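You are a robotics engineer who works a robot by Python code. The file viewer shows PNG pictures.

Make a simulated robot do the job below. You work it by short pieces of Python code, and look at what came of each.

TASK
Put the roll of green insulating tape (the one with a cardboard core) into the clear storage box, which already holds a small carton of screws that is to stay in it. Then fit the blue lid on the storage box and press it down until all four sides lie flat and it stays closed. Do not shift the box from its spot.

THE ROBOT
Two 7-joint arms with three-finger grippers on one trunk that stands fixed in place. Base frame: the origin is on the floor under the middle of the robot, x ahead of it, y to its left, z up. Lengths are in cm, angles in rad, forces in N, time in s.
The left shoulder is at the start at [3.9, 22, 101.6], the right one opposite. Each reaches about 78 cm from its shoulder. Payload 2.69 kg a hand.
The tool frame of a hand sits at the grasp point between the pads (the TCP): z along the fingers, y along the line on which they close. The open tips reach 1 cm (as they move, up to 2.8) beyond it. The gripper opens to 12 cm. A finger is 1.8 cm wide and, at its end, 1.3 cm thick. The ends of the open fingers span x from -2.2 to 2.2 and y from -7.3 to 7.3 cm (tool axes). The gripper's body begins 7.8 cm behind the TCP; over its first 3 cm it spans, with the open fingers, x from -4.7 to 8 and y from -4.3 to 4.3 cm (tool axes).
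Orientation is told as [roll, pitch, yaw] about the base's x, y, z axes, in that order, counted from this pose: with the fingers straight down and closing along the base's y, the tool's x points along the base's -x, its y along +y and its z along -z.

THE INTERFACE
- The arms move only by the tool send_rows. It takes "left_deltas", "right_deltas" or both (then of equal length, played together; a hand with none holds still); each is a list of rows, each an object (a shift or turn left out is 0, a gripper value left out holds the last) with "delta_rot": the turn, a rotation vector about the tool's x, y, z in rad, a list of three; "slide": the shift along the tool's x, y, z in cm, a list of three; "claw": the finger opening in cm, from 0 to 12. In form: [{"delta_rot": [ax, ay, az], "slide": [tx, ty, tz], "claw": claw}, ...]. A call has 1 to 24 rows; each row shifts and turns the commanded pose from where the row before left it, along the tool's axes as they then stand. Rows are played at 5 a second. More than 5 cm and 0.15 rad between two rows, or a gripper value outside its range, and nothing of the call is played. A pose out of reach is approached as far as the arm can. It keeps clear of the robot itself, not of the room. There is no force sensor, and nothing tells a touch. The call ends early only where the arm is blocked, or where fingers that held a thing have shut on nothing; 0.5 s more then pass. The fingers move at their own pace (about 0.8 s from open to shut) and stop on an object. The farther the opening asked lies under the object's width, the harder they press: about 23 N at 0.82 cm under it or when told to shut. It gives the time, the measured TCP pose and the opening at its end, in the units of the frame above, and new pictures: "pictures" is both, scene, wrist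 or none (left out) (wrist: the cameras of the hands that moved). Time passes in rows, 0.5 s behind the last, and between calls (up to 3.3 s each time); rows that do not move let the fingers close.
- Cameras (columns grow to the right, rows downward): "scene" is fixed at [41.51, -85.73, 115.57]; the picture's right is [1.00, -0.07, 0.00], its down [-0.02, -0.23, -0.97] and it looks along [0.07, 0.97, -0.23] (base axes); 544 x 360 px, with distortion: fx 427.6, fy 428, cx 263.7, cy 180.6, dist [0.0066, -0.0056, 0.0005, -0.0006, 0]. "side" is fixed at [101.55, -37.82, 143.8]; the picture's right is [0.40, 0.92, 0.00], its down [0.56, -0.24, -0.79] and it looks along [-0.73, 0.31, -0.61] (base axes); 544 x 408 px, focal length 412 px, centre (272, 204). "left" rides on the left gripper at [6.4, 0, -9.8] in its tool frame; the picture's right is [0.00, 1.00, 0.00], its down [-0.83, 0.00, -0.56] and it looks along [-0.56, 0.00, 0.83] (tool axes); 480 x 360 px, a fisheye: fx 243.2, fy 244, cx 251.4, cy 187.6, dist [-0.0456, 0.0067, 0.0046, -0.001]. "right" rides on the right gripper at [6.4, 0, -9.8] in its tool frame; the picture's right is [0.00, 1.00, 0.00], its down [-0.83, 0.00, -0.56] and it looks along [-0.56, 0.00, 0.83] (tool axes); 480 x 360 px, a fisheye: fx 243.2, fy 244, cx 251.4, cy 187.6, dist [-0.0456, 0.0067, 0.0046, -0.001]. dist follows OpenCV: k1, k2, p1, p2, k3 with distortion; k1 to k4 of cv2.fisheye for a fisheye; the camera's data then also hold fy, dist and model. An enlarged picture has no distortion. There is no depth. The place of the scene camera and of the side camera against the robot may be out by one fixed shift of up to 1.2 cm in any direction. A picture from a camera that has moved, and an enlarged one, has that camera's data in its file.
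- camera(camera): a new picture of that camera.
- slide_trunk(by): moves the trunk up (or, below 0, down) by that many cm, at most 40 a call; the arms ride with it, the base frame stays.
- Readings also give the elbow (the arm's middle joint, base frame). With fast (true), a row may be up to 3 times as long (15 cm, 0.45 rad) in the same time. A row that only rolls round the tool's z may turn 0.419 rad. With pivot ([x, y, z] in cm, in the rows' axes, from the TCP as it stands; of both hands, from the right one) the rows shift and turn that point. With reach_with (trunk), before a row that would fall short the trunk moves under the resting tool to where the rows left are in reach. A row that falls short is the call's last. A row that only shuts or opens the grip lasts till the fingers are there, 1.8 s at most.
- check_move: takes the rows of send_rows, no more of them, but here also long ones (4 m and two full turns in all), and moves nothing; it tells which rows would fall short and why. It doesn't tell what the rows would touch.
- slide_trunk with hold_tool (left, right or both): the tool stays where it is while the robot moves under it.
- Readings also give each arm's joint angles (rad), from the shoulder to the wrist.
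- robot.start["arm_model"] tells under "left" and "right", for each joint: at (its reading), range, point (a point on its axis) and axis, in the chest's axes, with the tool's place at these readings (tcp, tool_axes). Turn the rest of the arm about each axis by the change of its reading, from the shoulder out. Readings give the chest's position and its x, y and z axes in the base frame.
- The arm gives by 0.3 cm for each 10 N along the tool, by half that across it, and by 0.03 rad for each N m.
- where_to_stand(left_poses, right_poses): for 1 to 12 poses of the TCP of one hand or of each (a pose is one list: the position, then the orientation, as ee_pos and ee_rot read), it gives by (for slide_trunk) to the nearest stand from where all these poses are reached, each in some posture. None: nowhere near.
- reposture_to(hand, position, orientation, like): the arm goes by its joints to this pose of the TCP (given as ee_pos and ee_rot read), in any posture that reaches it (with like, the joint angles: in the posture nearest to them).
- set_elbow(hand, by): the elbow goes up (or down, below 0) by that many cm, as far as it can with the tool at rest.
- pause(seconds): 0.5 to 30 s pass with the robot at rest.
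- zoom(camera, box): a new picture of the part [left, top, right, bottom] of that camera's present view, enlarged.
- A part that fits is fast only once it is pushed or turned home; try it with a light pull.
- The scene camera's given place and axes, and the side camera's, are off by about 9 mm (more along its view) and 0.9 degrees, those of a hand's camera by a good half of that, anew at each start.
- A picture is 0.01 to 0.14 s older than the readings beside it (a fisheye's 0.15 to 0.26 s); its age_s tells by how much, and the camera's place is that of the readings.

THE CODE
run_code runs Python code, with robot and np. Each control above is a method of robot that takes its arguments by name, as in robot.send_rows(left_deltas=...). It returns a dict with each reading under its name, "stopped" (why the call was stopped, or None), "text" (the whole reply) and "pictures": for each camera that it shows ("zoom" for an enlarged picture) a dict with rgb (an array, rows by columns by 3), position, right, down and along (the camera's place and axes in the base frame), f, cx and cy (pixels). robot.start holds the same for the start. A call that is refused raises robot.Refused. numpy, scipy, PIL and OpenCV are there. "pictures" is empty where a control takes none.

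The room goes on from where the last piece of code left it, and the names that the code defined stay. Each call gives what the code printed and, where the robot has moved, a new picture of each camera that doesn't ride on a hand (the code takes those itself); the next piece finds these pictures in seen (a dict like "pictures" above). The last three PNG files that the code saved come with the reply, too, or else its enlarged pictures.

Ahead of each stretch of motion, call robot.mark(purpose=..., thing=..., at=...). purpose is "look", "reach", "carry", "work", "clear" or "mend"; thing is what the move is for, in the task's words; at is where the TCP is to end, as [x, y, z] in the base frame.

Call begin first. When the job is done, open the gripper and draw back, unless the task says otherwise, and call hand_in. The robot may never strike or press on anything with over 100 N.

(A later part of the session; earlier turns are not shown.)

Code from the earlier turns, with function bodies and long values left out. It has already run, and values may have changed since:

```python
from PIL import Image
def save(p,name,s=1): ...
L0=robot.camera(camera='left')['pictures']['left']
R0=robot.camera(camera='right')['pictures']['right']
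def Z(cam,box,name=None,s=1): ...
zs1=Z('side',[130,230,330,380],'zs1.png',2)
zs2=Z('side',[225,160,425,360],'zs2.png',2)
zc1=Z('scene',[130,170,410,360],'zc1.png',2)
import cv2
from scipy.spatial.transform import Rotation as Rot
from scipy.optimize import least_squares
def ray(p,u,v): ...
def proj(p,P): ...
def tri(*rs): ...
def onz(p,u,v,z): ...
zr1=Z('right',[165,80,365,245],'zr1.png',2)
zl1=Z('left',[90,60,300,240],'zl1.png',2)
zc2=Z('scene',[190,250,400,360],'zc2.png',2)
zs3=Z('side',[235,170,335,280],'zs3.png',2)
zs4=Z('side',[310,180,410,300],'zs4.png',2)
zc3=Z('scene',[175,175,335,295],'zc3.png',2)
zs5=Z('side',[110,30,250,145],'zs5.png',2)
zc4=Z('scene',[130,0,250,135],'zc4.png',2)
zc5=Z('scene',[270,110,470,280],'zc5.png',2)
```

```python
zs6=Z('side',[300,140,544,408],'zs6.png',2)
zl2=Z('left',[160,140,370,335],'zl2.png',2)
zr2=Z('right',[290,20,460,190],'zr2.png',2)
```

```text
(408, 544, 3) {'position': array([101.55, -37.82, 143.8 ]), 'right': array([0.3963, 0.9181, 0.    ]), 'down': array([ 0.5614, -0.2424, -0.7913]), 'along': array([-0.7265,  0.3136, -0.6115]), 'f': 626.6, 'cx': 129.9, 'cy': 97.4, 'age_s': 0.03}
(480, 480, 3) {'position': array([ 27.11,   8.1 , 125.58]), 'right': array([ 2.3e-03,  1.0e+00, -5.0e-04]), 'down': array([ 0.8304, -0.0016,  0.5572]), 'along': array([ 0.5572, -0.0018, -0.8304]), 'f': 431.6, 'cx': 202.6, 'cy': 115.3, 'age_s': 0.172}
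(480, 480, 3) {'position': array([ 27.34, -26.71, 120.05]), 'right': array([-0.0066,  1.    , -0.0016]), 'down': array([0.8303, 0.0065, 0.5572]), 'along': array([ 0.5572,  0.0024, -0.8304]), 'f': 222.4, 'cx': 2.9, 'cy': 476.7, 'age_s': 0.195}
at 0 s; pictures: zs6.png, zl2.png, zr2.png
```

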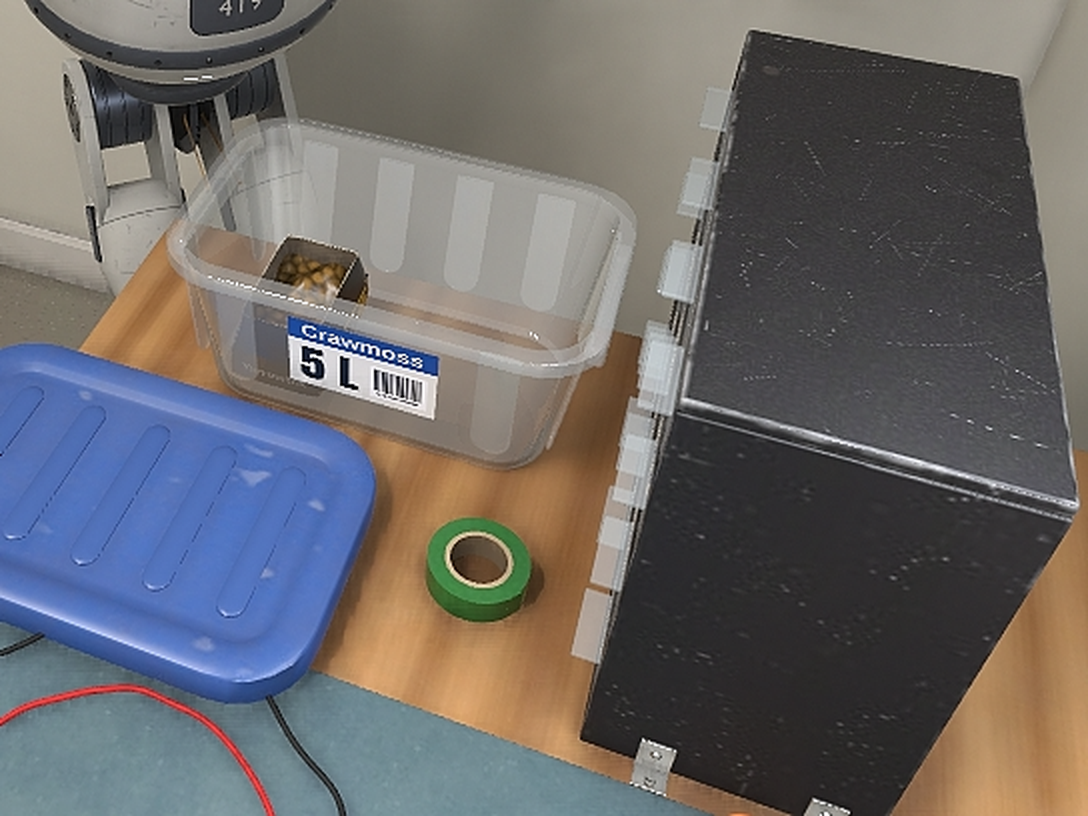

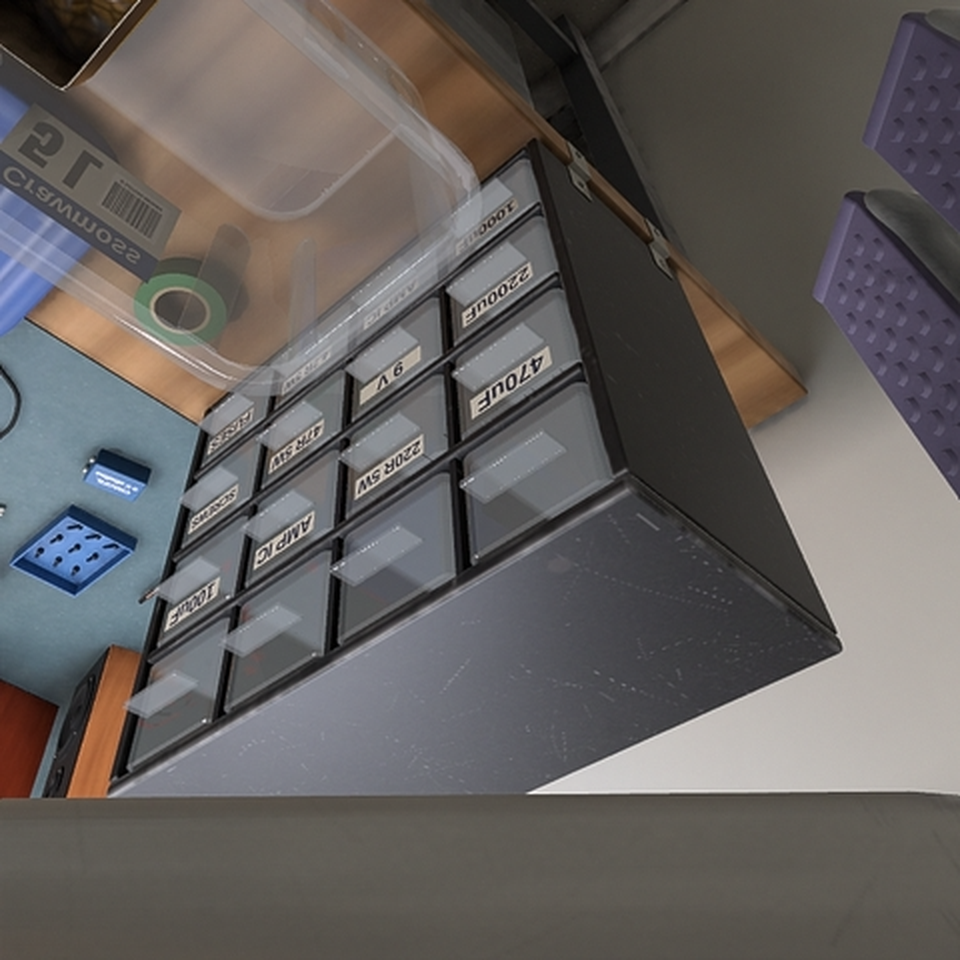

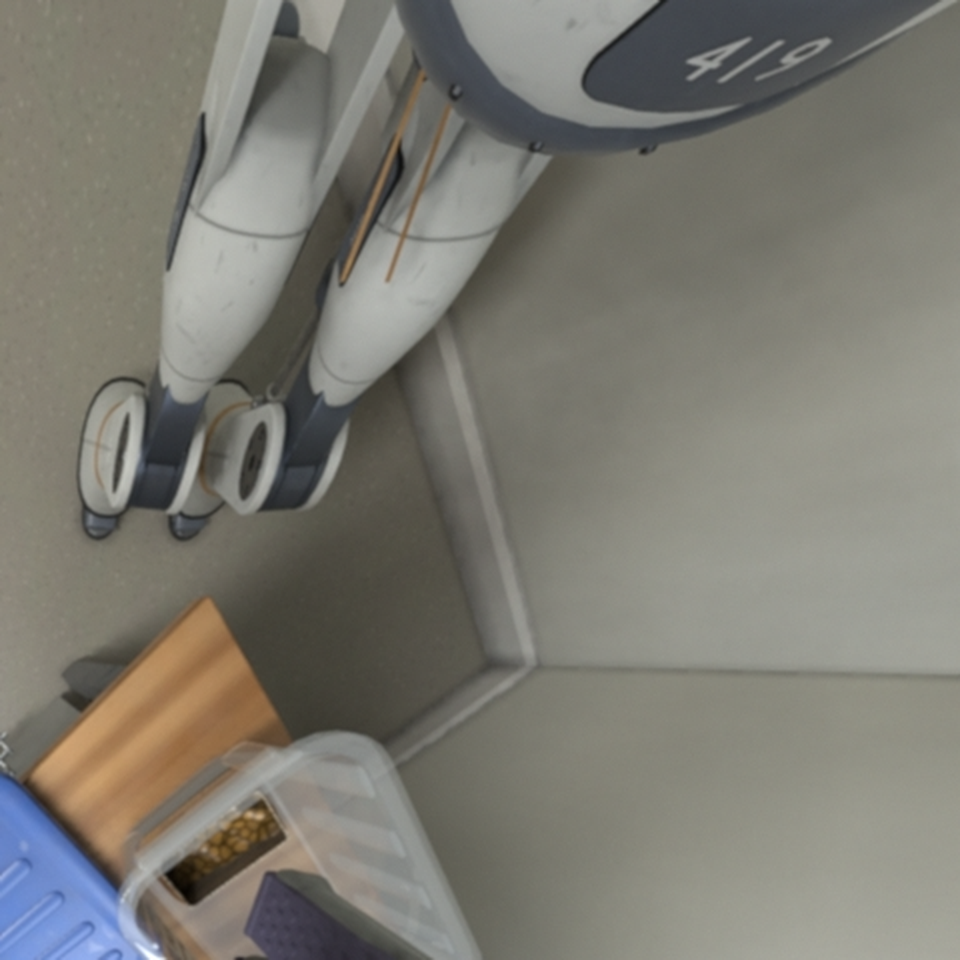

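```python
for n in list(globals()):
    v=globals()[n]
    if isinstance(v,dict) and 'rgb' in v:
        if n.startswith('zs'): v['cam']='side'
        elif n.startswith('zc'): v['cam']='scene'
        elif n.startswith('zl') or n=='L0': v['cam']='left'
        elif n.startswith('zr') or n=='R0': v['cam']='right'
CAMS=['side','scene','left','right']
COR={c:np.zeros(6) for c in CAMS}
def cor(p,c=None):
    c=COR[p['cam']] if c is None else c
    M=np.stack([p['right'],p['down'],p['along']],1)
    U,_,Vt=np.linalg.svd(M);M=U@Vt
    q=dict(p);q['position']=np.array(p['position'])+M@c[:3]
    M2=M@Rot.from_rotvec(c[3:]).as_matrix()
    q['right'],q['down'],q['along']=M2.T
    return q
OBS={
'tape':[(zs2,621,667),(zc2,842,163),(zr1,765,766),(zl1,556,750)],
'tcorner':[(zs3,243,308),(zc1,64,444),(zl1,330,20),(zr2,207,598)],
'smA':[(zs1,460,215),(zc2,280,428),(zr1,445,370)],
'smB':[(zs1,762,362),(zc2,604,291),(zr1,603,597)],
'smC':[(zs1,873,411),(zc2,692,251),(zr1,650,658)],
'smD':[(zs1,786,534),(zc2,828,309),(zr1,546,714)],
'c1':[(zs3,521,351),(zc3,278,417),(zl1,455,338)],
'c2':[(zs3,686,393),(zc3,410,376),(zl1,546,414)],
'c3':[(zc3,600,437),(zl1,443,538),(zr1,820,505)],
'c4':[(zs3,408,543),(zc3,486,490),(zl1,353,469)],
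'lab1':[(zs3,516,547),(zc3,676,331),(zl1,366,614)],
'lab2':[(zs3,884,647),(zc3,868,252),(zl1,526,720)],
'lab3':[(zs3,872,800),(zc3,846,428),(zl1,556,655)],
'lab4':[(zs3,523,697),(zc3,657,522),(zl1,412,551)],
'cabTFL':[(zs6,749,31),(zc5,170,54),(zl2,628,482)],
'cabTBL':[(zs6,1020,77),(zc5,318,35),(zl2,843,650)],
'cabTFR':[(zs6,681,402),(zc5,744,99)],
'cabTBR':[(zs6,1078,504),(zc5,857,70)],
'cabBFR':[(zs6,582,738),(zc5,698,655),(zr1,719,880),(zl2,205,410)],
}
S=robot.start
def Rof(rot): return Rot.from_euler('xyz',rot).as_matrix()@np.diag([-1,1,-1.])
def tp(r,h,v): return np.array(r[h+'_ee_pos'])+Rof(r[h+'_ee_rot'])@np.array(v,float)
KN=[(tp(S,'right',[-0.4,6,1]),zc4,533,631),(tp(S,'right',[-2.2,6,1]),zc4,600,631),
(tp(S,'left',[-0.4,6,1]),zc4,604,423),(tp(S,'left',[-2.2,6,1]),zc4,648,423),
(tp(S,'right',[-2.2,6,1]),zs5,798,686),(tp(S,'right',[-0.9,-6,1]),zs5,301,754)]
for h,p,px in (('left',L0,[(752,268),(738,326),(731,355),(716,408),(274,314),(288,370)]),('right',R0,[(757,296),(741,352),(733,380),(718,430),(285,337),(299,390)])):
    for v,(a,b) in zip([[2.2,6,1],[.4,6,1],[-.4,6,1],[-2.2,6,1],[.9,-6,1],[-.9,-6,1]],px): KN.append((tp(S,h,v),p,a,b))
for P,p,a,b in KN: print(p['cam'],(proj(p,P)[0]*2).round(0),a,b)
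def BA(verbose=True):
    names=list(OBS)
    P0=[tri(*[ray(cor(p),a/2,b/2) for p,a,b in OBS[n]])[0] for n in names]
    def res(x):
        C={c:x[6*i:6*i+6] for i,c in enumerate(CAMS)};Ps=x[24:].reshape(-1,3);r=[]
        for c in CAMS:
            st,sr=(0.8,0.01) if c in('side','scene') else (0.3,0.0055)
            r+=list(C[c][:3]/st)+list(C[c][3:]/sr)
        for n,P in zip(names,Ps):
            for p,a,b in OBS[n]:
                q=cor(p,C[p['cam']]);d=np.linalg.norm(P-q['position'])
                sig=np.hypot(0.8,0.06/d*p['f'])
                r+=list((proj(q,P)[0]-[a/2,b/2])/sig)
        for P,p,a,b in KN:
            q=cor(p,C[p['cam']]);d=np.linalg.norm(P-q['position'])
            sig=np.hypot(1,0.15/d*p['f'])
            r+=list((proj(q,P)[0]-[a/2,b/2])/sig)
        D=dict(zip(names,Ps))
        for a,b in [('cabTFL','cabTBL'),('cabTFL','cabTFR'),('cabTFR','cabTBR'),('tcorner','cabBFR'),('smA','smB'),('lab1','lab2')]:
            r.append((D[a][2]-D[b][2])/0.1)
        return np.array(r)
    s=least_squares(res,np.r_[np.concatenate([COR[c] for c in CAMS]),np.ravel(P0)],loss='soft_l1')
    for i,c in enumerate(CAMS): COR[c]=s.x[6*i:6*i+6];print(c,COR[c][:3].round(2),np.degrees(COR[c][3:]).round(2))
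    out={}
    for n in names:
        t=tri(*[ray(cor(p),a/2,b/2) for p,a,b in OBS[n]]);out[n]=t[0]
        if verbose: print(n,t)
    print('cost',s.cost,len(s.fun))
    return out
PT=BA()
for P,p,a,b in KN: print(p['cam'],(proj(cor(p),P)[0]*2).round(0),a,b)
```

```text
scene [516. 665.] 533 631
scene [581. 665.] 600 631
scene [593. 451.] 604 423
scene [636. 451.] 648 423
side [792. 700.] 798 686
side [304. 768.] 301 754
left [735. 273.] 752 268
left [722. 334.] 738 326
left [716. 359.] 731 355
left [702. 410.] 716 408
left [280. 319.] 274 314
left [294. 375.] 288 370
right [733. 277.] 757 296
right [719. 337.] 741 352
right [713. 362.] 733 380
right [699. 412.] 718 430
right [281. 318.] 285 337
right [294. 374.] 299 390
side [0.28 0.34 0.4 ] [ 0.02 -0.31  0.05]
scene [-0.44  0.49  0.17] [-0.5  -0.16  0.52]
left [-0.23  0.2   0.49] [0.51 0.05 0.  ]
right [-0.46 -0.47  0.3 ] [0.04 0.18 0.27]
tape (array([63.95, -7.34, 79.61]), [0.03, 0.03, 0.03, 0.08])
tcorner (array([ 23.44, -12.12,  77.63]), [0.06, 0.05, 0.03, 0.09])
smA (array([ 41.76, -25.3 ,  79.81]), [0.03, 0.02, 0.03])
smB (array([ 52.94, -17.44,  79.81]), [0.0, 0.01, 0.01])
smC (array([ 56.52, -14.71,  79.83]), [0.01, 0.02, 0.02])
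smD (array([ 60.06, -19.58,  79.95]), [0.02, 0.03, 0.02])
c1 (array([35.81, -7.21, 83.57]), [0.04, 0.05, 0.06])
c2 (array([39.72, -3.47, 83.45]), [0.16, 0.32, 0.21])
c3 (array([ 46.06, -10.01,  83.62]), [0.03, 0.06, 0.08])
c4 (array([ 42.33, -13.76,  83.6 ]), [0.07, 0.04, 0.08])
lab1 (array([ 48.23, -12.95,  88.19]), [0.07, 0.04, 0.08])
lab2 (array([55.2, -5.9, 88.1]), [0.04, 0.09, 0.08])
lab3 (array([54.74, -5.47, 81.79]), [0.03, 0.05, 0.04])
lab4 (array([ 47.67, -12.6 ,  81.89]), [0.09, 0.06, 0.07])
cabTFL (array([ 52.07,  15.8 , 104.49]), [0.05, 0.09, 0.06])
cabTBL (array([ 62.51,  26.37, 104.52]), [0.02, 0.02, 0.02])
cabTFR (array([ 75.3 ,  -7.43, 104.55]), [0.01, 0.01])
cabTBR (array([ 85.62,   3.08, 104.55]), [0.05, 0.05])
cabBFR (array([75.13, -7.4 , 77.78]), [0.06, 0.04, 0.06, 0.09])
cost 24.22187215915895 182
scene [534. 630.] 533 631
scene [599. 629.] 600 631
scene [604. 421.] 604 423
scene [647. 420.] 648 423
side [794. 685.] 798 686
side [304. 754.] 301 754
left [750. 266.] 752 268
left [736. 329.] 738 326
left [730. 355.] 731 355
left [715. 408.] 716 408
left [279. 313.] 274 314
left [293. 372.] 288 370
right [752. 294.] 757 296
right [737. 353.] 741 352
right [730. 378.] 733 380
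right [714. 427.] 718 430
right [289. 336.] 285 337
right [303. 392.] 299 390
at 0 s; pictures: none, as the robot has not moved
```

```python
from PIL import ImageDraw
s2=np.sqrt(.5);EU=np.array([s2,s2,0]);EW=np.array([s2,-s2,0]);EZ=np.array([0,0,1.])
def B(u,w,z): return u*EU+w*EW+z*EZ
def UW(P): P=np.array(P);return np.stack([P@EU,P@EW,P@EZ],-1).round(2)
for n in PT: print(n,UW(PT[n]))
def ortho(p,z,u0,u1,w0,w1,sc=25):
    q=cor(p);us=np.arange(u0,u1,1/sc);ws=np.arange(w0,w1,1/sc)
    U,W=np.meshgrid(us,ws);P=U.reshape(-1,1)*EU+W.reshape(-1,1)*EW+z*EZ
    px=proj(q,P).reshape(len(ws),len(us),2).astype(np.float32)-0.5
    im=Image.fromarray(cv2.remap(np.asarray(p['rgb']).astype(np.uint8),px[...,0],px[...,1],cv2.INTER_CUBIC))
    d=ImageDraw.Draw(im,'RGBA')
    for u in range(int(np.ceil(u0)),int(u1)+1):
        if u%2==0: d.line([((u-u0)*sc,0),((u-u0)*sc,im.height)],fill=(255,255,0,70));d.text(((u-u0)*sc+2,2),str(u),fill=(255,0,0,255))
    for w in range(int(np.ceil(w0)),int(w1)+1):
        if w%2==0: d.line([(0,(w-w0)*sc),(im.width,(w-w0)*sc)],fill=(255,255,0,70));d.text((2,(w-w0)*sc+2),str(w),fill=(255,0,0,255))
    return im
ortho(zs2,91,12,52,20,50).save('o1.png')
ortho(zl1,91,12,52,20,50).save('o2.png')
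ortho(zs1,80.2,0,40,40,70).save('o3.png')
```

```text
tape [40.03 50.41 79.61]
tcorner [ 8.   25.14 77.63]
smA [11.64 47.42 79.81]
smB [25.1  49.77 79.81]
smC [29.56 50.37 79.83]
smD [28.62 56.31 79.95]
c1 [20.22 30.42 83.57]
c2 [25.63 30.54 83.45]
c3 [25.49 39.65 83.62]
c4 [20.2  39.66 83.6 ]
lab1 [24.95 43.26 88.19]
lab2 [34.86 43.2  88.1 ]
lab3 [34.84 42.57 81.79]
lab4 [24.8  42.62 81.89]
cabTFL [ 47.99  25.65 104.49]
cabTBL [ 62.85  25.55 104.52]
cabTFR [ 47.99  58.5  104.55]
cabTBR [ 62.72  58.36 104.55]
cabBFR [47.89 58.36 77.78]
at 0 s; pictures: o1.png, o2.png, o3.png
```

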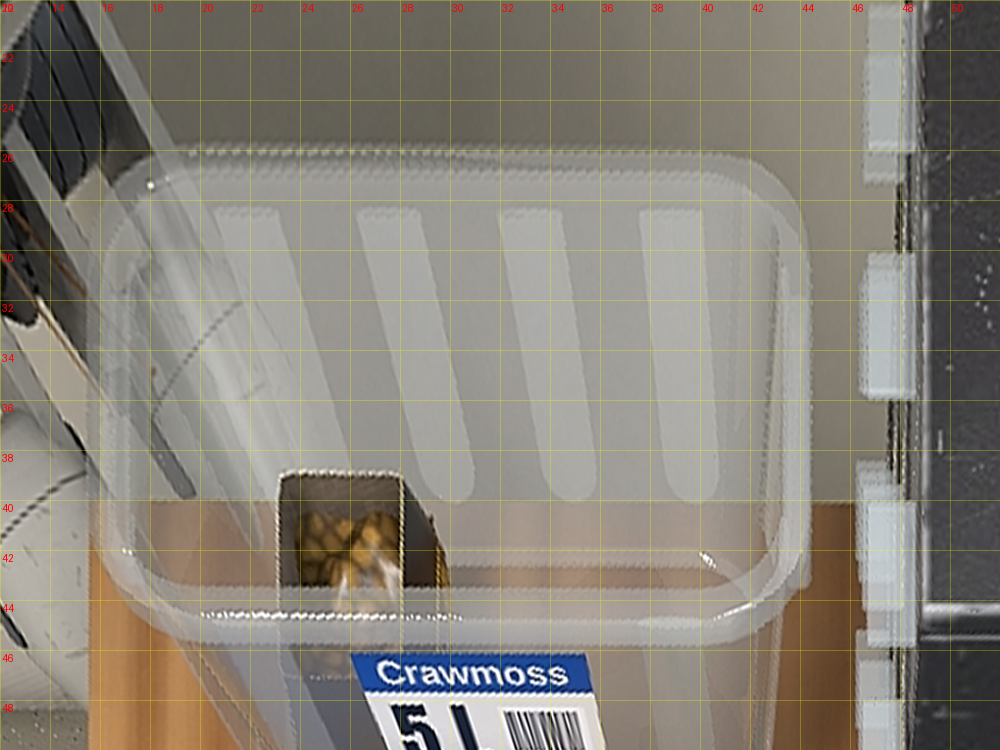

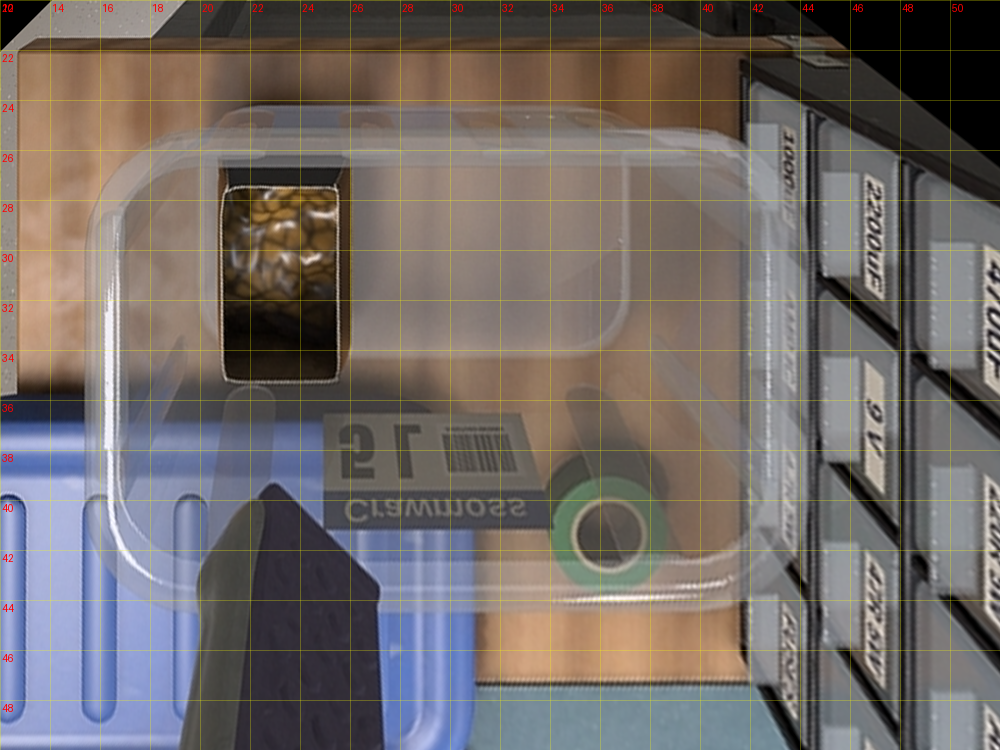

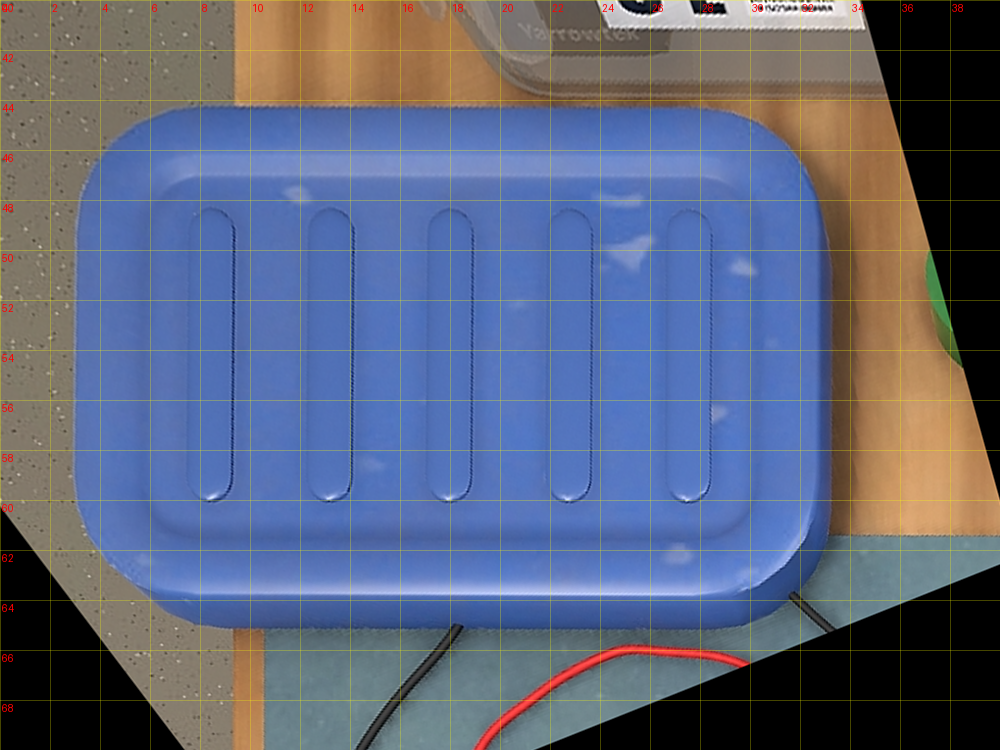

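```python
from scipy.spatial import ConvexHull
def rrect(a,b,r,n=10):
    pts=[]
    for k,(sx,sy) in enumerate([(1,1),(-1,1),(-1,-1),(1,-1)]):
        for t in np.linspace(k*np.pi/2,(k+1)*np.pi/2,n): pts.append([sx*(a-r)+r*np.cos(t),sy*(b-r)+r*np.sin(t)])
    return np.array(pts)
def ring(cu,cw,z,a,b,r,yaw=0):
    q=rrect(a,b,r);c,s=np.cos(yaw),np.sin(yaw);q=q@np.array([[c,s],[-s,c]])
    return (cu+q[:,:1])*EU+(cw+q[:,1:])*EW+z*EZ
def sdist(poly_pts,pts):
    h=ConvexHull(poly_pts);return (pts@h.equations[:,:2].T+h.equations[:,2]).max(1)
def blue_edge(p,step=4):
    im=cv2.resize(np.asarray(p['rgb']).astype(np.float32),None,fx=2,fy=2,interpolation=cv2.INTER_CUBIC)
    im=cv2.GaussianBlur(im,(0,0),1.2)
    sc=(im[...,2]-im[...,1])/(im.sum(2)/3+10)
    m=(sc>0.27).astype(np.uint8)
    m=cv2.morphologyEx(m,cv2.MORPH_OPEN,np.ones((3,3),np.uint8))
    cs,_=cv2.findContours(m,cv2.RETR_EXTERNAL,cv2.CHAIN_APPROX_NONE);c=max(cs,key=cv2.contourArea)[:,0].astype(float)
    H,W=m.shape;c=c[(c[:,0]>3)&(c[:,0]<W-4)&(c[:,1]>3)&(c[:,1]<H-4)]
    return (c[::step]+0.5)/2
def lidmodel(x):
    cu,cw,yaw,a,b,r,z0,z1,e=x
    return np.vstack([ring(cu,cw,z0,a,b,r,yaw)]+[ring(cu,cw,z1-e+e*np.sin(t),a-e*(1-np.cos(t)),b-e*(1-np.cos(t)),r-e*(1-np.cos(t)),yaw) for t in np.linspace(0,np.pi/2,5)])
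views=[(cor(p),blue_edge(p)) for p in (zs1,zc2,zr1,zc1)]
def res(x):
    M=lidmodel(x);r=[]
    for q,e in views:
        d=np.linalg.norm(M.mean(0)-q['position']);r.append(sdist(proj(q,M),e)*d/q['f'])
    return np.concatenate(r)
s=least_squares(res,[17.85,54,0,15,10,4.5,77.9,80.3,.4],loss='cauchy',f_scale=0.05);LID=s.x;print(LID.round(3),np.median(abs(s.fun)))
def overlay(p,rings,name,s=2,pts=None):
    q=cor(p);im=Image.fromarray(np.asarray(p['rgb']).astype(np.uint8));im=im.resize((im.width*s,im.height*s),Image.LANCZOS);d=ImageDraw.Draw(im)
    for R_,col in rings:
        px=proj(q,R_)*s;d.line([tuple(a) for a in px]+[tuple(px[0])],fill=col,width=1)
    if pts is not None:
        for a in pts*s: d.point(tuple(a),fill='white')
    im.save(name)
BX=[(zs3,[(500,63),(560,65),(700,97),(900,142),(1050,176),(440,77),(395,107),(220,360),(225,400),(260,452),(300,475),(450,517),(950,657),(290,235)]),
(zs4,[(300,58),(500,103),(700,147),(750,166),(782,205),(789,240),(600,572),(660,560),(400,534),(500,560)]),
(zc3,[(110,215),(112,245),(135,187),(245,153),(400,108),(550,66),(640,52),(700,55),(1006,130),(1004,165),(500,352),(600,327),(750,267),(900,208),(250,302)]),
(zl1,[(360,232),(320,246),(290,275),(230,368),(172,465),(164,500),(185,555),(215,580),(420,716),(480,755),(620,829),(660,831),(844,650)]),
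(zr2,[(330,731),(370,738),(392,762),(440,870),(470,935),(119,915),(300,740)]),
(zr1,[(653,510),(662,565),(690,610),(780,692),(850,765),(668,455)])]
def res(x):
    cu,cw,yaw,a,b,r,z0,z1=x;M=np.vstack([ring(cu,cw,z0,a,b,r,yaw),ring(cu,cw,z1-.2,a,b,r,yaw),ring(cu,cw,z1,a-.2,b-.2,r-.2,yaw)]);o=[]
    for p,e in BX:
        q=cor(p);d=(M.mean(0)-q['position'])@q['along'];o.append(sdist(proj(q,M),np.array(e)/2)*d/q['f'])
    return np.concatenate(o)
s=least_squares(res,[29.8,35.1,0,14.4,9.4,4,89.7,90.7],loss='cauchy',f_scale=0.08);BOX=s.x;print(BOX.round(3),s.fun.round(2))
cu,cw,yaw,a,b,r,z0,z1=BOX
rings=[(ring(cu,cw,z0,a,b,r,yaw),'red'),(ring(cu,cw,z1,a-.2,b-.2,r,yaw),'lime')]
cu,cw,yaw,a,b,r,z0,z1,e=LID
rings+=[(ring(cu,cw,z0,a,b,r,yaw),'red'),(ring(cu,cw,z1,a-e,b-e,r-e,yaw),'lime')]
overlay(zc1,rings,'o1.png');overlay(zs2,rings,'o2.png');overlay(zr1,rings,'o3.png')
```

```text
[ 1.7853e+01  5.4081e+01  2.0000e-03  1.4895e+01  9.8570e+00  4.9900e+00
  7.7924e+01  7.9997e+01 -7.2000e-02] 0.022631597169132534
[2.9878e+01 3.5108e+01 1.0000e-02 1.4518e+01 9.5630e+00 4.5620e+00
 8.9928e+01 9.0943e+01] [ 0.02  0.04  0.01  0.01  0.01 -0.   -0.1  -0.04 -0.08 -0.    0.03  0.01
  0.04  0.05 -0.26 -0.25 -0.11  0.13  0.04 -0.04 -0.    0.02  0.08  0.03
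  0.03  0.04  0.01 -0.01  0.04  0.03 -0.04 -0.1  -0.1  -0.05  0.01 -0.14
 -0.14 -0.11  0.06  0.05 -0.02 -0.    0.04 -0.03  0.16  0.27  0.05  0.01
 -0.02 -0.13  0.17  0.07 -0.   -0.    0.   -0.08 -0.04 -0.27 -0.02 -0.12
  0.04  0.24 -0.02  0.01 -0.09]
at 0 s; pictures: o1.png, o2.png, o3.png
```

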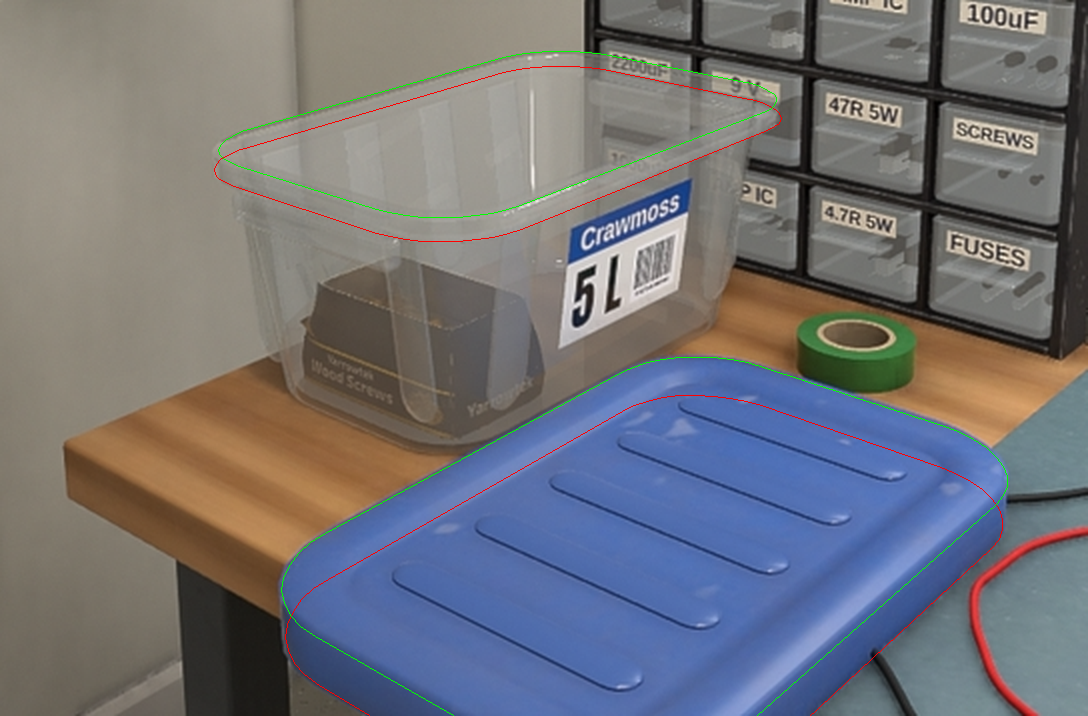

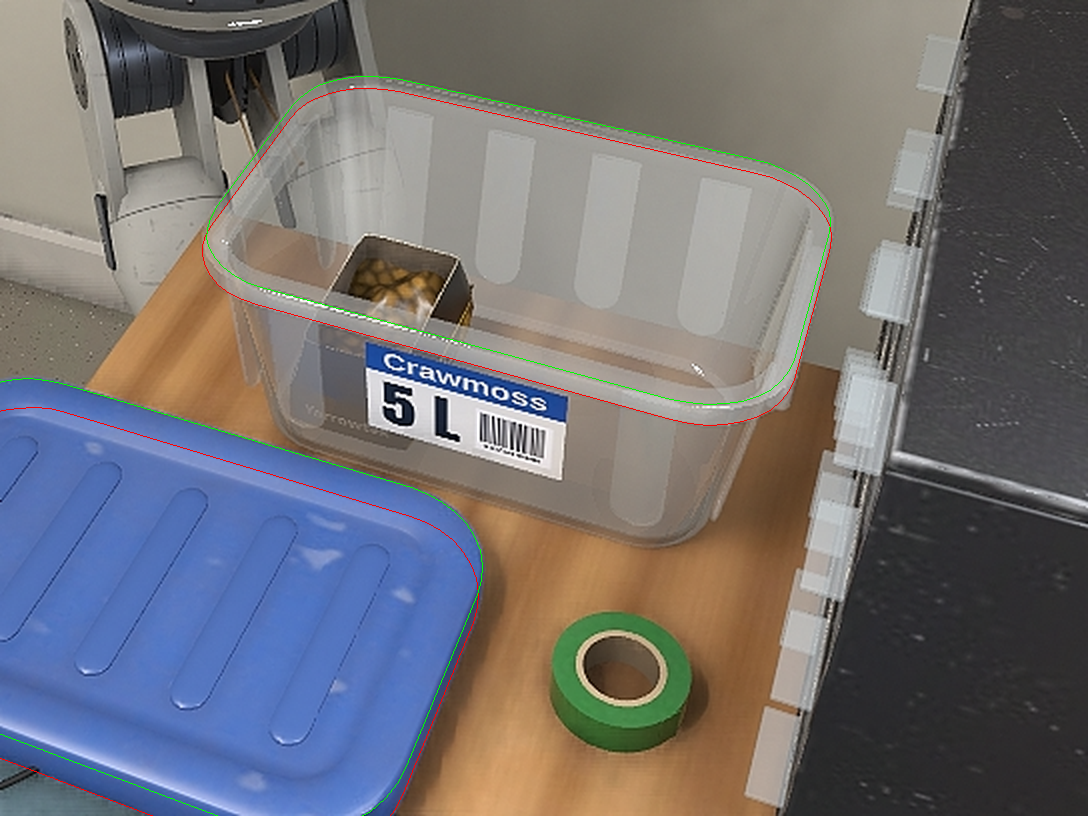

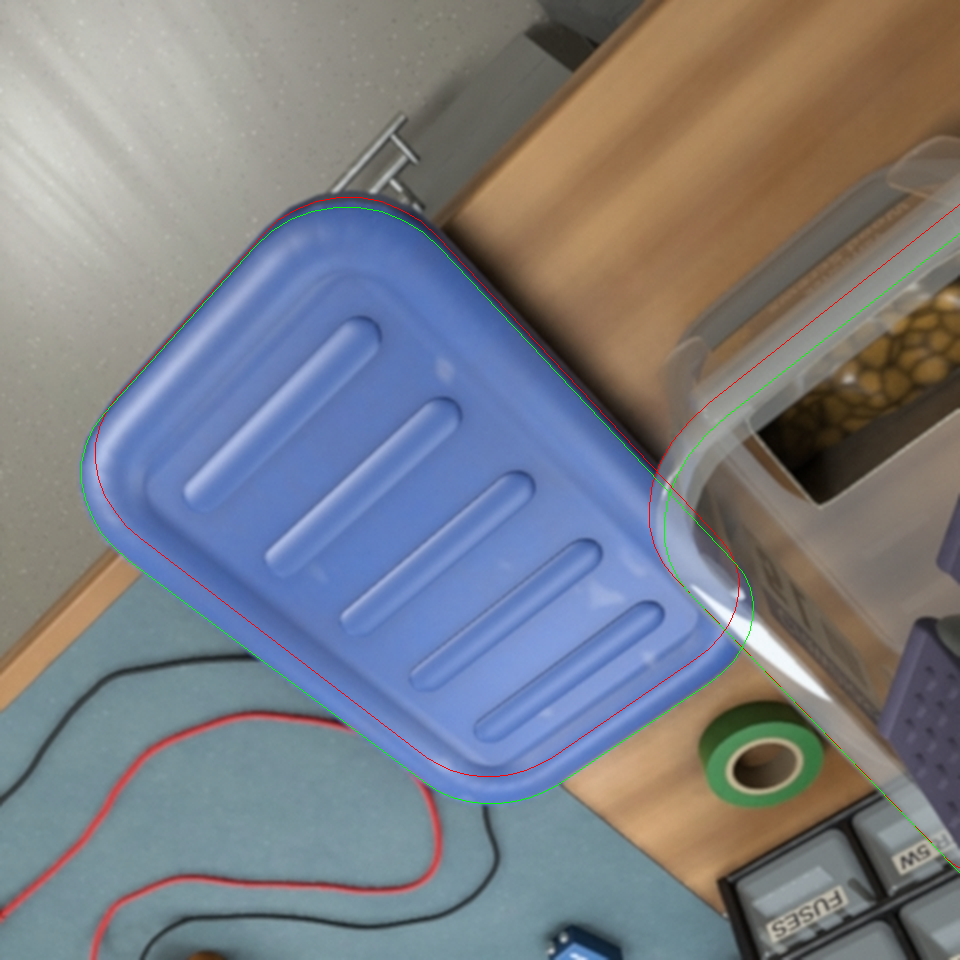

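```python
def axes(z,x):
    z=np.array(z,float);z/=np.linalg.norm(z);x=np.array(x,float);x=x-z*(x@z);x/=np.linalg.norm(x);return np.stack([x,np.cross(z,x),z],1)
def eul(R): return Rot.from_matrix(R@np.diag([-1,1,-1.])).as_euler('xyz')
def Rtilt(t,yaw=0):
    t=np.radians(t);h=Rot.from_euler('z',yaw,degrees=True).apply(EU)
    return axes(np.sin(t)*h-np.cos(t)*EZ,-np.cos(t)*h-np.sin(t)*EZ)
def Rside(down=0,sgn=1,yaw=0):
    t=np.radians(down);return Rot.from_euler('z',yaw,degrees=True).as_matrix()@axes(np.cos(t)*EU-np.sin(t)*EZ,sgn*EW)
def pose(P,R): return [float(a) for a in np.r_[P,eul(R)]]
CMD={h:(np.array(S[h+'_ee_pos'],float),Rof(S[h+'_ee_rot'])) for h in('left','right')}
def torows(start,poses):
    P,R=start;rows=[]
    for q in poses:
        r={'slide':[float(a) for a in R.T@(q[0]-P)],'delta_rot':[float(a) for a in Rot.from_matrix(R.T@q[1]).as_rotvec()]}
        if len(q)>2 and q[2] is not None: r['claw']=float(q[2])
        rows.append(r);P,R=q[0],q[1]
    return rows
print('tape edges',[UW(onz(cor(zs2),a/2,b/2,79.61)) for a,b in[(551,668),(691,676),(620,612),(625,728)]], UW(onz(cor(zs2),622/2,752/2,77.7)))
for z in (70,65,60,50): print('handle',UW(onz(cor(zr1),403/2,118/2,z)),UW(onz(cor(zr1),528/2,33/2,z)))
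for t in (15,20,25,30):
    print(t,robot.where_to_stand(right_poses=[pose(B(39.2,50.4,81),Rtilt(t)),pose(B(35,35.1,81.4),Rtilt(t))])['text'])
for sg in (1,-1):
    print(sg,robot.where_to_stand(right_poses=[pose(B(2,54,79),Rside(0,sg)),pose(B(14,35.1,94),Rside(5,sg))])['text'])
for sg in (1,-1):
    Rt=Rtilt(20)
    W=[(B(37,50.6,96),Rt),(B(39.2,50.4,81),Rt),(B(37,50.4,96),Rt),(B(35,35.1,96),Rt),(B(35,35.1,81.4),Rt),(B(34,35.1,98),Rt),(B(-4,54,88),Rside(10,sg)),(B(-4,54,79),Rside(0,sg)),(B(2,54,79),Rside(0,sg)),(B(2,56,96),Rside(0,sg)),(B(14,35.1,96),Rside(0,sg)),(B(14,35.1,94),Rside(5,sg)),(B(9,35.1,94),Rside(5,sg))]
    print(sg,robot.check_move(right_deltas=torows(CMD['right'],W))['text'])
```

```text
tape edges [array([37.09, 51.63, 79.61]), array([43.03, 49.72, 79.61]), array([39.21, 47.45, 79.61]), array([40.93, 53.44, 79.61])] [40.98 53.34 77.7 ]
handle [ 4.69 42.89 70.  ] [ 6.13 36.72 70.  ]
handle [ 5.16 43.35 65.  ] [ 6.75 36.56 65.  ]
handle [ 5.64 43.8  60.  ] [ 7.38 36.39 60.  ]
handle [ 6.59 44.7  50.  ] [ 8.62 36.06 50.  ]
15 by: None
20 by: None
25 by: -10.0
30 by: -10.0
1 by: -30.0
-1 by: -30.0
1 right hand would fall short: row 8, 9, 10, 11, 12, 13 (row 8: joint 1, 7 at its end (1 is at the shoulder); short by 4.2 cm and 0.087 rad; the last pose is in reach with the trunk moved by -25.0 cm; with reach_with the robot looks for a place from which the rows are in reach)
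-1 right hand would fall short: row 11, 12, 13 (row 11: joint 4 at its end (1 is at the shoulder); short by 6.1 cm and 0.0 rad; the last pose is in reach with the trunk moved by -25.0 cm; with reach_with the robot looks for a place from which the rows are in reach)
at 0 s; pictures: scene, side
```

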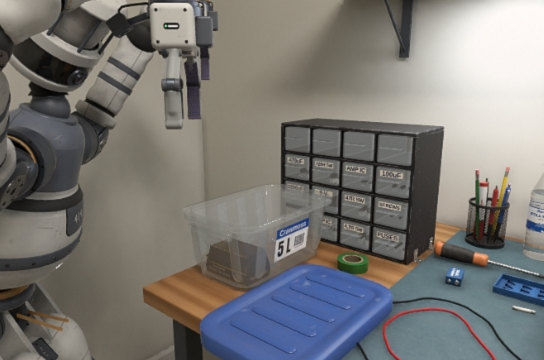

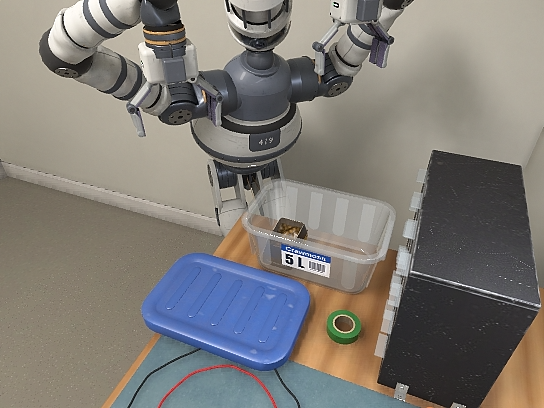

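```python
AM=S['arm_model']
def fk(h,q,r=S,all=False):
    m=AM[h];R=np.eye(3);t=np.zeros(3);pts=[]
    for i in range(7):
        p=R@np.array(m['point'][i])+t;a=R@np.array(m['axis'][i]);pts.append(p)
        Q=Rot.from_rotvec(a/np.linalg.norm(a)*(q[i]-m['at'][i])).as_matrix()
        R=Q@R;t=Q@(t-p)+p
    C=np.array(r['chest axes']).T;c=np.array(r['chest position'])
    P=C@(R@np.array(m['tcp'])+t)+c;RR=C@R@np.array(m['tool_axes']).T
    return (P,RR,np.array(pts)@C.T+c) if all else (P,RR)
def ik(h,P,R,q0,r=S):
    lo,hi=np.array(AM[h]['range']).T;mid=(lo+hi)/2;hw=(hi-lo)/2
    def f(q):
        p,rr=fk(h,q,r);return np.r_[p-P,20*Rot.from_matrix(rr.T@R).as_rotvec(),0.15*((q-mid)/hw)**4]
    s=least_squares(f,np.clip(q0,lo+1e-3,hi-1e-3),bounds=(lo,hi),max_nfev=80);return s.x,np.linalg.norm(s.fun[:6]),np.minimum(s.x-lo,hi-s.x).min()
print(fk('right',S['right_joint angles'])[0])
for yaw in (15,20,25,30,35):
  for sg in (-1,1):
    Rt=Rtilt(22);Rs=Rside(0,sg,yaw);Rp=Rot.from_rotvec(-EW*np.radians(5)).as_matrix()@Rs
    W=[(B(37,50.6,96),Rt),(B(39.2,50.4,81),Rt),(B(37,50.4,96),Rt),(B(35,35.1,96),Rt),(B(35,35.1,81.4),Rt),(B(34,35.1,98),Rt),(B(-4,56,88),Rside(10,sg,yaw)),(B(-4,56,79),Rs),(B(2.6,54,79),Rs),(B(2.6,56,96),Rs),(B(14.6,35.1,96),Rs),(B(14.6,35.1,93.5),Rp),(B(10.6,37,93.5),Rp)]
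    print(yaw,sg,robot.check_move(right_deltas=torows(CMD['right'],W))['text'])
    if sg==-1:
        q=np.array(S['right_joint angles'])
        for i,(P,R) in enumerate(W):
            q,e,m=ik('right',P,R,q)
            if i in(8,10,11,12) or yaw==25: print('   ',i,q.round(2),round(e,2),round(m,2),UW(fk('right',q,all=True)[2][3]))
print(Rp[:,2])
```

```text
[ 33.76198169 -26.58866123 110.17232311]
15 -1 every row is in reach
    8 [ 1.53  1.41  1.17  1.33  0.44 -1.3  -0.83] 0.0 0.71 [-28.27  42.74  97.75]
    10 [ 1.92  1.66  1.32  2.47  0.42 -0.27 -0.64] 0.0 0.05 [-33.22  39.12 100.93]
    11 [ 1.91  1.65  1.3   2.46  0.19 -0.24 -0.42] 0.0 0.05 [-33.03  39.3  100.88]
    12 [ 1.9   1.81  1.32  2.41  0.01 -0.43 -0.26] 0.0 0.1 [-36.11  35.81 101.09]
15 1 right hand would fall short: row 7, 8, 9, 10 (row 7: joint 1, 7 at its end (1 is at the shoulder); short by 1.1 cm and 0.052 rad; another posture of the arm reaches the last pose; with reach_with the robot looks for a place from which the rows are in reach)
20 -1 every row is in reach
    8 [ 1.48  1.35  1.26  1.22  0.37 -1.39 -0.76] 0.0 0.61 [-27.03  43.34  96.9 ]
    10 [ 1.93  1.62  1.33  2.39  0.24 -0.39 -0.45] 0.0 0.12 [-32.53  39.77 100.95]
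    11 [ 1.92  1.62  1.31  2.38  0.07 -0.36 -0.29] 0.0 0.13 [-32.35  39.94 100.89]
    12 [ 1.91  1.76  1.33  2.34 -0.02 -0.55 -0.21] 0.0 0.17 [-35.31  36.83 101.01]
20 1 right hand would fall short: row 7, 8, 9, 10, 11 (row 7: joint 1, 7 at its end (1 is at the shoulder); short by 2.2 cm and 0.105 rad; another posture of the arm reaches the last pose; with reach_with the robot looks for a place from which the rows are in reach)
25 -1 every row is in reach
    0 [ 2.31  0.2   1.26  0.69 -1.04 -1.35 -0.32] 0.0 0.6 [  4.43  39.82 111.53]
    1 [ 2.05  0.19  1.23  0.75 -1.15 -1.07 -0.3 ] 0.0 0.59 [  5.8   40.8  104.06]
    2 [ 2.31  0.21  1.27  0.71 -1.05 -1.34 -0.31] 0.0 0.61 [  4.3   39.91 111.56]
    3 [ 2.34  0.34  1.49  1.47 -1.33 -1.31  0.36] 0.0 0.62 [  0.8   41.74 112.72]
    4 [ 2.14  0.36  1.31  1.61 -1.57 -1.03  0.49] 0.0 0.76 [  1.45  43.39 106.57]
    5 [ 2.38  0.36  1.52  1.48 -1.3  -1.35  0.36] 0.0 0.59 [ -0.    41.77 113.58]
    6 [ 1.88  1.57  1.25  1.22 -0.04 -1.53 -0.34] 0.0 0.48 [-31.36  40.78 100.61]
    7 [ 1.25  1.29  1.5   0.85  0.26 -1.75 -0.67] 0.0 0.26 [-26.06  43.33  94.61]
    8 [ 1.43  1.29  1.33  1.11  0.29 -1.5  -0.71] 0.0 0.51 [-25.61  43.9   95.93]
    9 [ 1.96  1.51  1.35  1.33  0.08 -1.41 -0.2 ] 0.0 0.6 [-29.92  41.91 101.11]
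    10 [ 1.94  1.59  1.33  2.32  0.16 -0.5  -0.36] 0.0 0.2 [-31.66  40.54 100.98]
    11 [ 1.93  1.58  1.31  2.31  0.02 -0.48 -0.23] 0.0 0.2 [-31.47  40.7  100.9 ]
    12 [ 1.92  1.71  1.33  2.26 -0.04 -0.66 -0.18] 0.0 0.25 [-34.36  37.93 100.97]
25 1 right hand would fall short: row 7, 8, 9, 10, 11, 12 (row 7: joint 1, 7 at its end (1 is at the shoulder); short by 3.3 cm and 0.157 rad; another posture of the arm reaches the last pose; with reach_with the robot looks for a place from which the rows are in reach)
30 -1 every row is in reach
    8 [ 1.4   1.22  1.4   0.98  0.23 -1.61 -0.66] 0.0 0.4 [-23.93  44.42  94.86]
    10 [ 1.95  1.54  1.34  2.24  0.11 -0.62 -0.3 ] 0.0 0.27 [-30.63  41.38 101.03]
    11 [ 1.94  1.53  1.32  2.23  0.   -0.6  -0.2 ] 0.0 0.28 [-30.43  41.53 100.93]
    12 [ 1.93  1.66  1.33  2.19 -0.04 -0.77 -0.17] 0.0 0.32 [-33.26  39.07 100.95]
30 1 right hand would fall short: row 7, 8, 9, 10, 11, 12 (row 7: joint 1, 7 at its end (1 is at the shoulder); short by 4.7 cm and 0.227 rad; another posture of the arm reaches the last pose; with reach_with the robot looks for a place from which the rows are in reach)
35 -1 every row is in reach
    8 [ 1.39  1.14  1.44  0.84  0.16 -1.74 -0.62] 0.0 0.27 [-21.88  44.9   93.75]
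    10 [ 1.96  1.49  1.34  2.16  0.08 -0.73 -0.27] 0.0 0.35 [-29.44  42.26 101.08]
    11 [ 1.94  1.48  1.32  2.15 -0.01 -0.71 -0.18] 0.0 0.36 [-29.23  42.4  100.96]
    12 [ 1.94  1.6   1.33  2.12 -0.05 -0.87 -0.16] 0.0 0.4 [-32.03  40.22 100.96]
35 1 right hand would fall short: row 7, 8, 9, 10, 11, 12, 13 (row 7: joint 1, 7 at its end (1 is at the shoulder); short by 6.0 cm and 0.297 rad; another posture of the arm reaches the last pose; with reach_with the robot looks for a place from which the rows are in reach)
[ 0.17144404  0.98260362 -0.0713938 ]
at 0 s; pictures: scene, side
```

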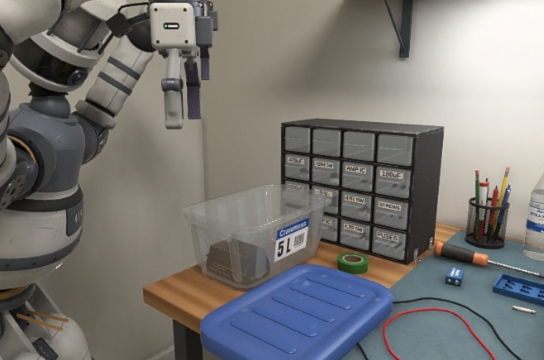

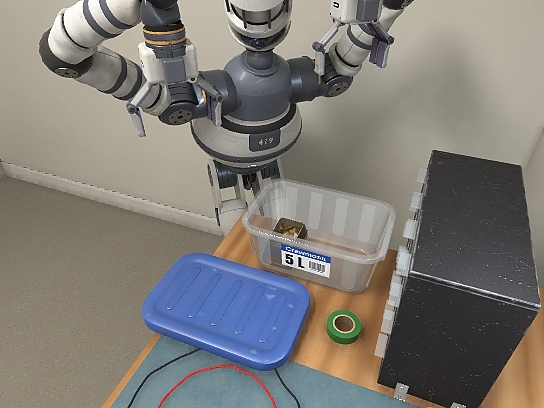

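```python
from scipy.interpolate import PchipInterpolator
CLAW={'left':12.,'right':12.}
def plan(h,wps,v=3.2,wv=0.11,nmin=2):
    P0,R0_=CMD[h];Ps=[P0];Rs=[R0_];cs=[CLAW[h]]
    for w in wps:
        Ps.append(np.array(w[0],float));Rs.append(Rs[-1] if w[1] is None else w[1]);cs.append(cs[-1] if len(w)<3 or w[2] is None else w[2])
    rv=[Rot.from_matrix(Rs[i].T@Rs[i+1]).as_rotvec() for i in range(len(wps))]
    d=[max(np.linalg.norm(Ps[i+1]-Ps[i])/v,np.linalg.norm(rv[i])/wv,1e-3) for i in range(len(wps))]
    T=np.r_[0,np.cumsum(d)];fP=PchipInterpolator(T,np.array(Ps))
    n=max(nmin,int(np.ceil(T[-1]))+1)
    while True:
        sp=np.minimum(1,np.minimum(np.arange(n)+0.8,n-np.arange(n)-0.3)/2.0);ts=np.cumsum(sp)/sp.sum()*T[-1]
        out=[]
        for t in ts:
            i=min(np.searchsorted(T,t,side='right')-1,len(d)-1);a=(t-T[i])/d[i]
            out.append((fP(t),Rs[i]@Rot.from_rotvec(rv[i]*a).as_matrix(),round(float(np.interp(t,T,cs)),3)))
        rows=torows(CMD[h],out)
        if max(np.linalg.norm(r['slide']) for r in rows)<4.9 and max(np.linalg.norm(r['delta_rot']) for r in rows)<0.147: return out
        n+=1
LAST=S
def report(r,hs):
    for h in hs:
        P=np.array(r[h+'_ee_pos']);R=Rof(r[h+'_ee_rot'])
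        print(h,'t',r['t'],'uwz',UW(P),'err',UW(P-CMD[h][0]),'rot err(uwz deg)',UW(np.degrees(Rot.from_matrix(R@CMD[h][1].T).as_rotvec())),'grip',r[h+'_grip_width'],'q',r[h+'_joint angles'],'chest',r['chest position'],'stopped',r['stopped'])
def play(pictures='none',**pl):
    global LAST
    n=max(len(p) for p in pl.values());pl={h:list(p)+[p[-1]]*(n-len(p)) for h,p in pl.items()}
    for k in range(0,n,24):
        kw={h+'_deltas':torows(CMD[h],p[k:k+24]) for h,p in pl.items()}
        r=robot.send_rows(pictures=pictures if k+24>=n else 'none',**kw);LAST=r
        for h,p in pl.items():
            e=p[k:k+24][-1];CMD[h]=(e[0],e[1]);CLAW[h]=e[2]
        report(r,pl)
        if r['stopped']: print(r['text']);break
    return r
def Z(cam,box,name=None,s=2):
    p=robot.zoom(camera=cam,box=box)['pictures']['zoom'];p['cam']=cam
    if name: save(p,name,s)
    return p
def CAM(cam,name=None,s=2):
    p=robot.camera(camera=cam)['pictures'][cam];p['cam']=cam
    if name: save(p,name,s)
    return p
def L(P): return [round(float(a),2) for a in P]
Rt=Rtilt(22)
pl=plan('right',[(B(26,52.5,100),Rtilt(19),8.4),(B(35.6,52.2,90),Rt,8.2),(B(37.4,51.0,85.5),Rt,8.2)])
for p in pl: print(UW(p[0]),p[2])
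print(robot.check_move(right_deltas=torows(CMD['right'],pl))['text'])
robot.mark(purpose='reach',thing='roll of green insulating tape',at=L(B(39.2,50.4,81.1)))
r=play(right=pl)
R1=CAM('right');zs7=Z('side',[290,230,410,360]);zc7=Z('scene',[290,180,410,290])
def circ(u,w,z,r): return np.array([B(u+r*np.cos(t),w+r*np.sin(t),z) for t in np.linspace(0,2*np.pi,40)])
def pads(r,h,tip):
    g=r[h+'_grip_width']/2
    return [(np.array([tp(r,h,v) for v in ([a,y,tip],[b,y,tip],[b,y,tip-4],[a,y,tip-4])]),'yellow') for a,b,y in((.4,2.2,g),(-.4,-2.2,g),(-.9,.9,-g))]
rg=[(circ(40.05,50.45,79.61,3.1),'red')]+pads(r,'right',2.2)
overlay(R1,rg,'a.png');overlay(zs7,rg,'b.png');overlay(zc7,rg,'c.png')
```

```text
[  6.16  43.57 109.9 ] 11.814
[  8.84  45.3  109.15] 11.395
[ 11.75  47.   108.12] 10.93
[ 14.59  48.48 106.91] 10.465
[ 17.35  49.75 105.54] 10.0
[ 20.01  50.8  104.05] 9.534
[ 22.56  51.64 102.44] 9.069
[ 24.98  52.28 100.76] 8.604
[27.34 52.73 98.96] 8.373
[29.89 52.97 96.81] 8.326
[32.37 52.95 94.39] 8.279
[34.51 52.62 91.8 ] 8.232
[36.03 51.96 89.1 ] 8.2
[37.05 51.31 86.58] 8.2
[37.4 51.  85.5] 8.2
every row is in reach
right t 3.5 uwz [37.34 51.05 85.47] err [-0.06  0.05 -0.03] rot err(uwz deg) [ 0.05  0.12 -0.06] grip 8.16 q [2.135, 0.272, 1.279, 0.853, -1.175, -1.147, -0.262] chest [2.08, 0.12, 102.3] stopped None
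at 3 s; pictures: scene, side, a.png, b.png, c.png
```

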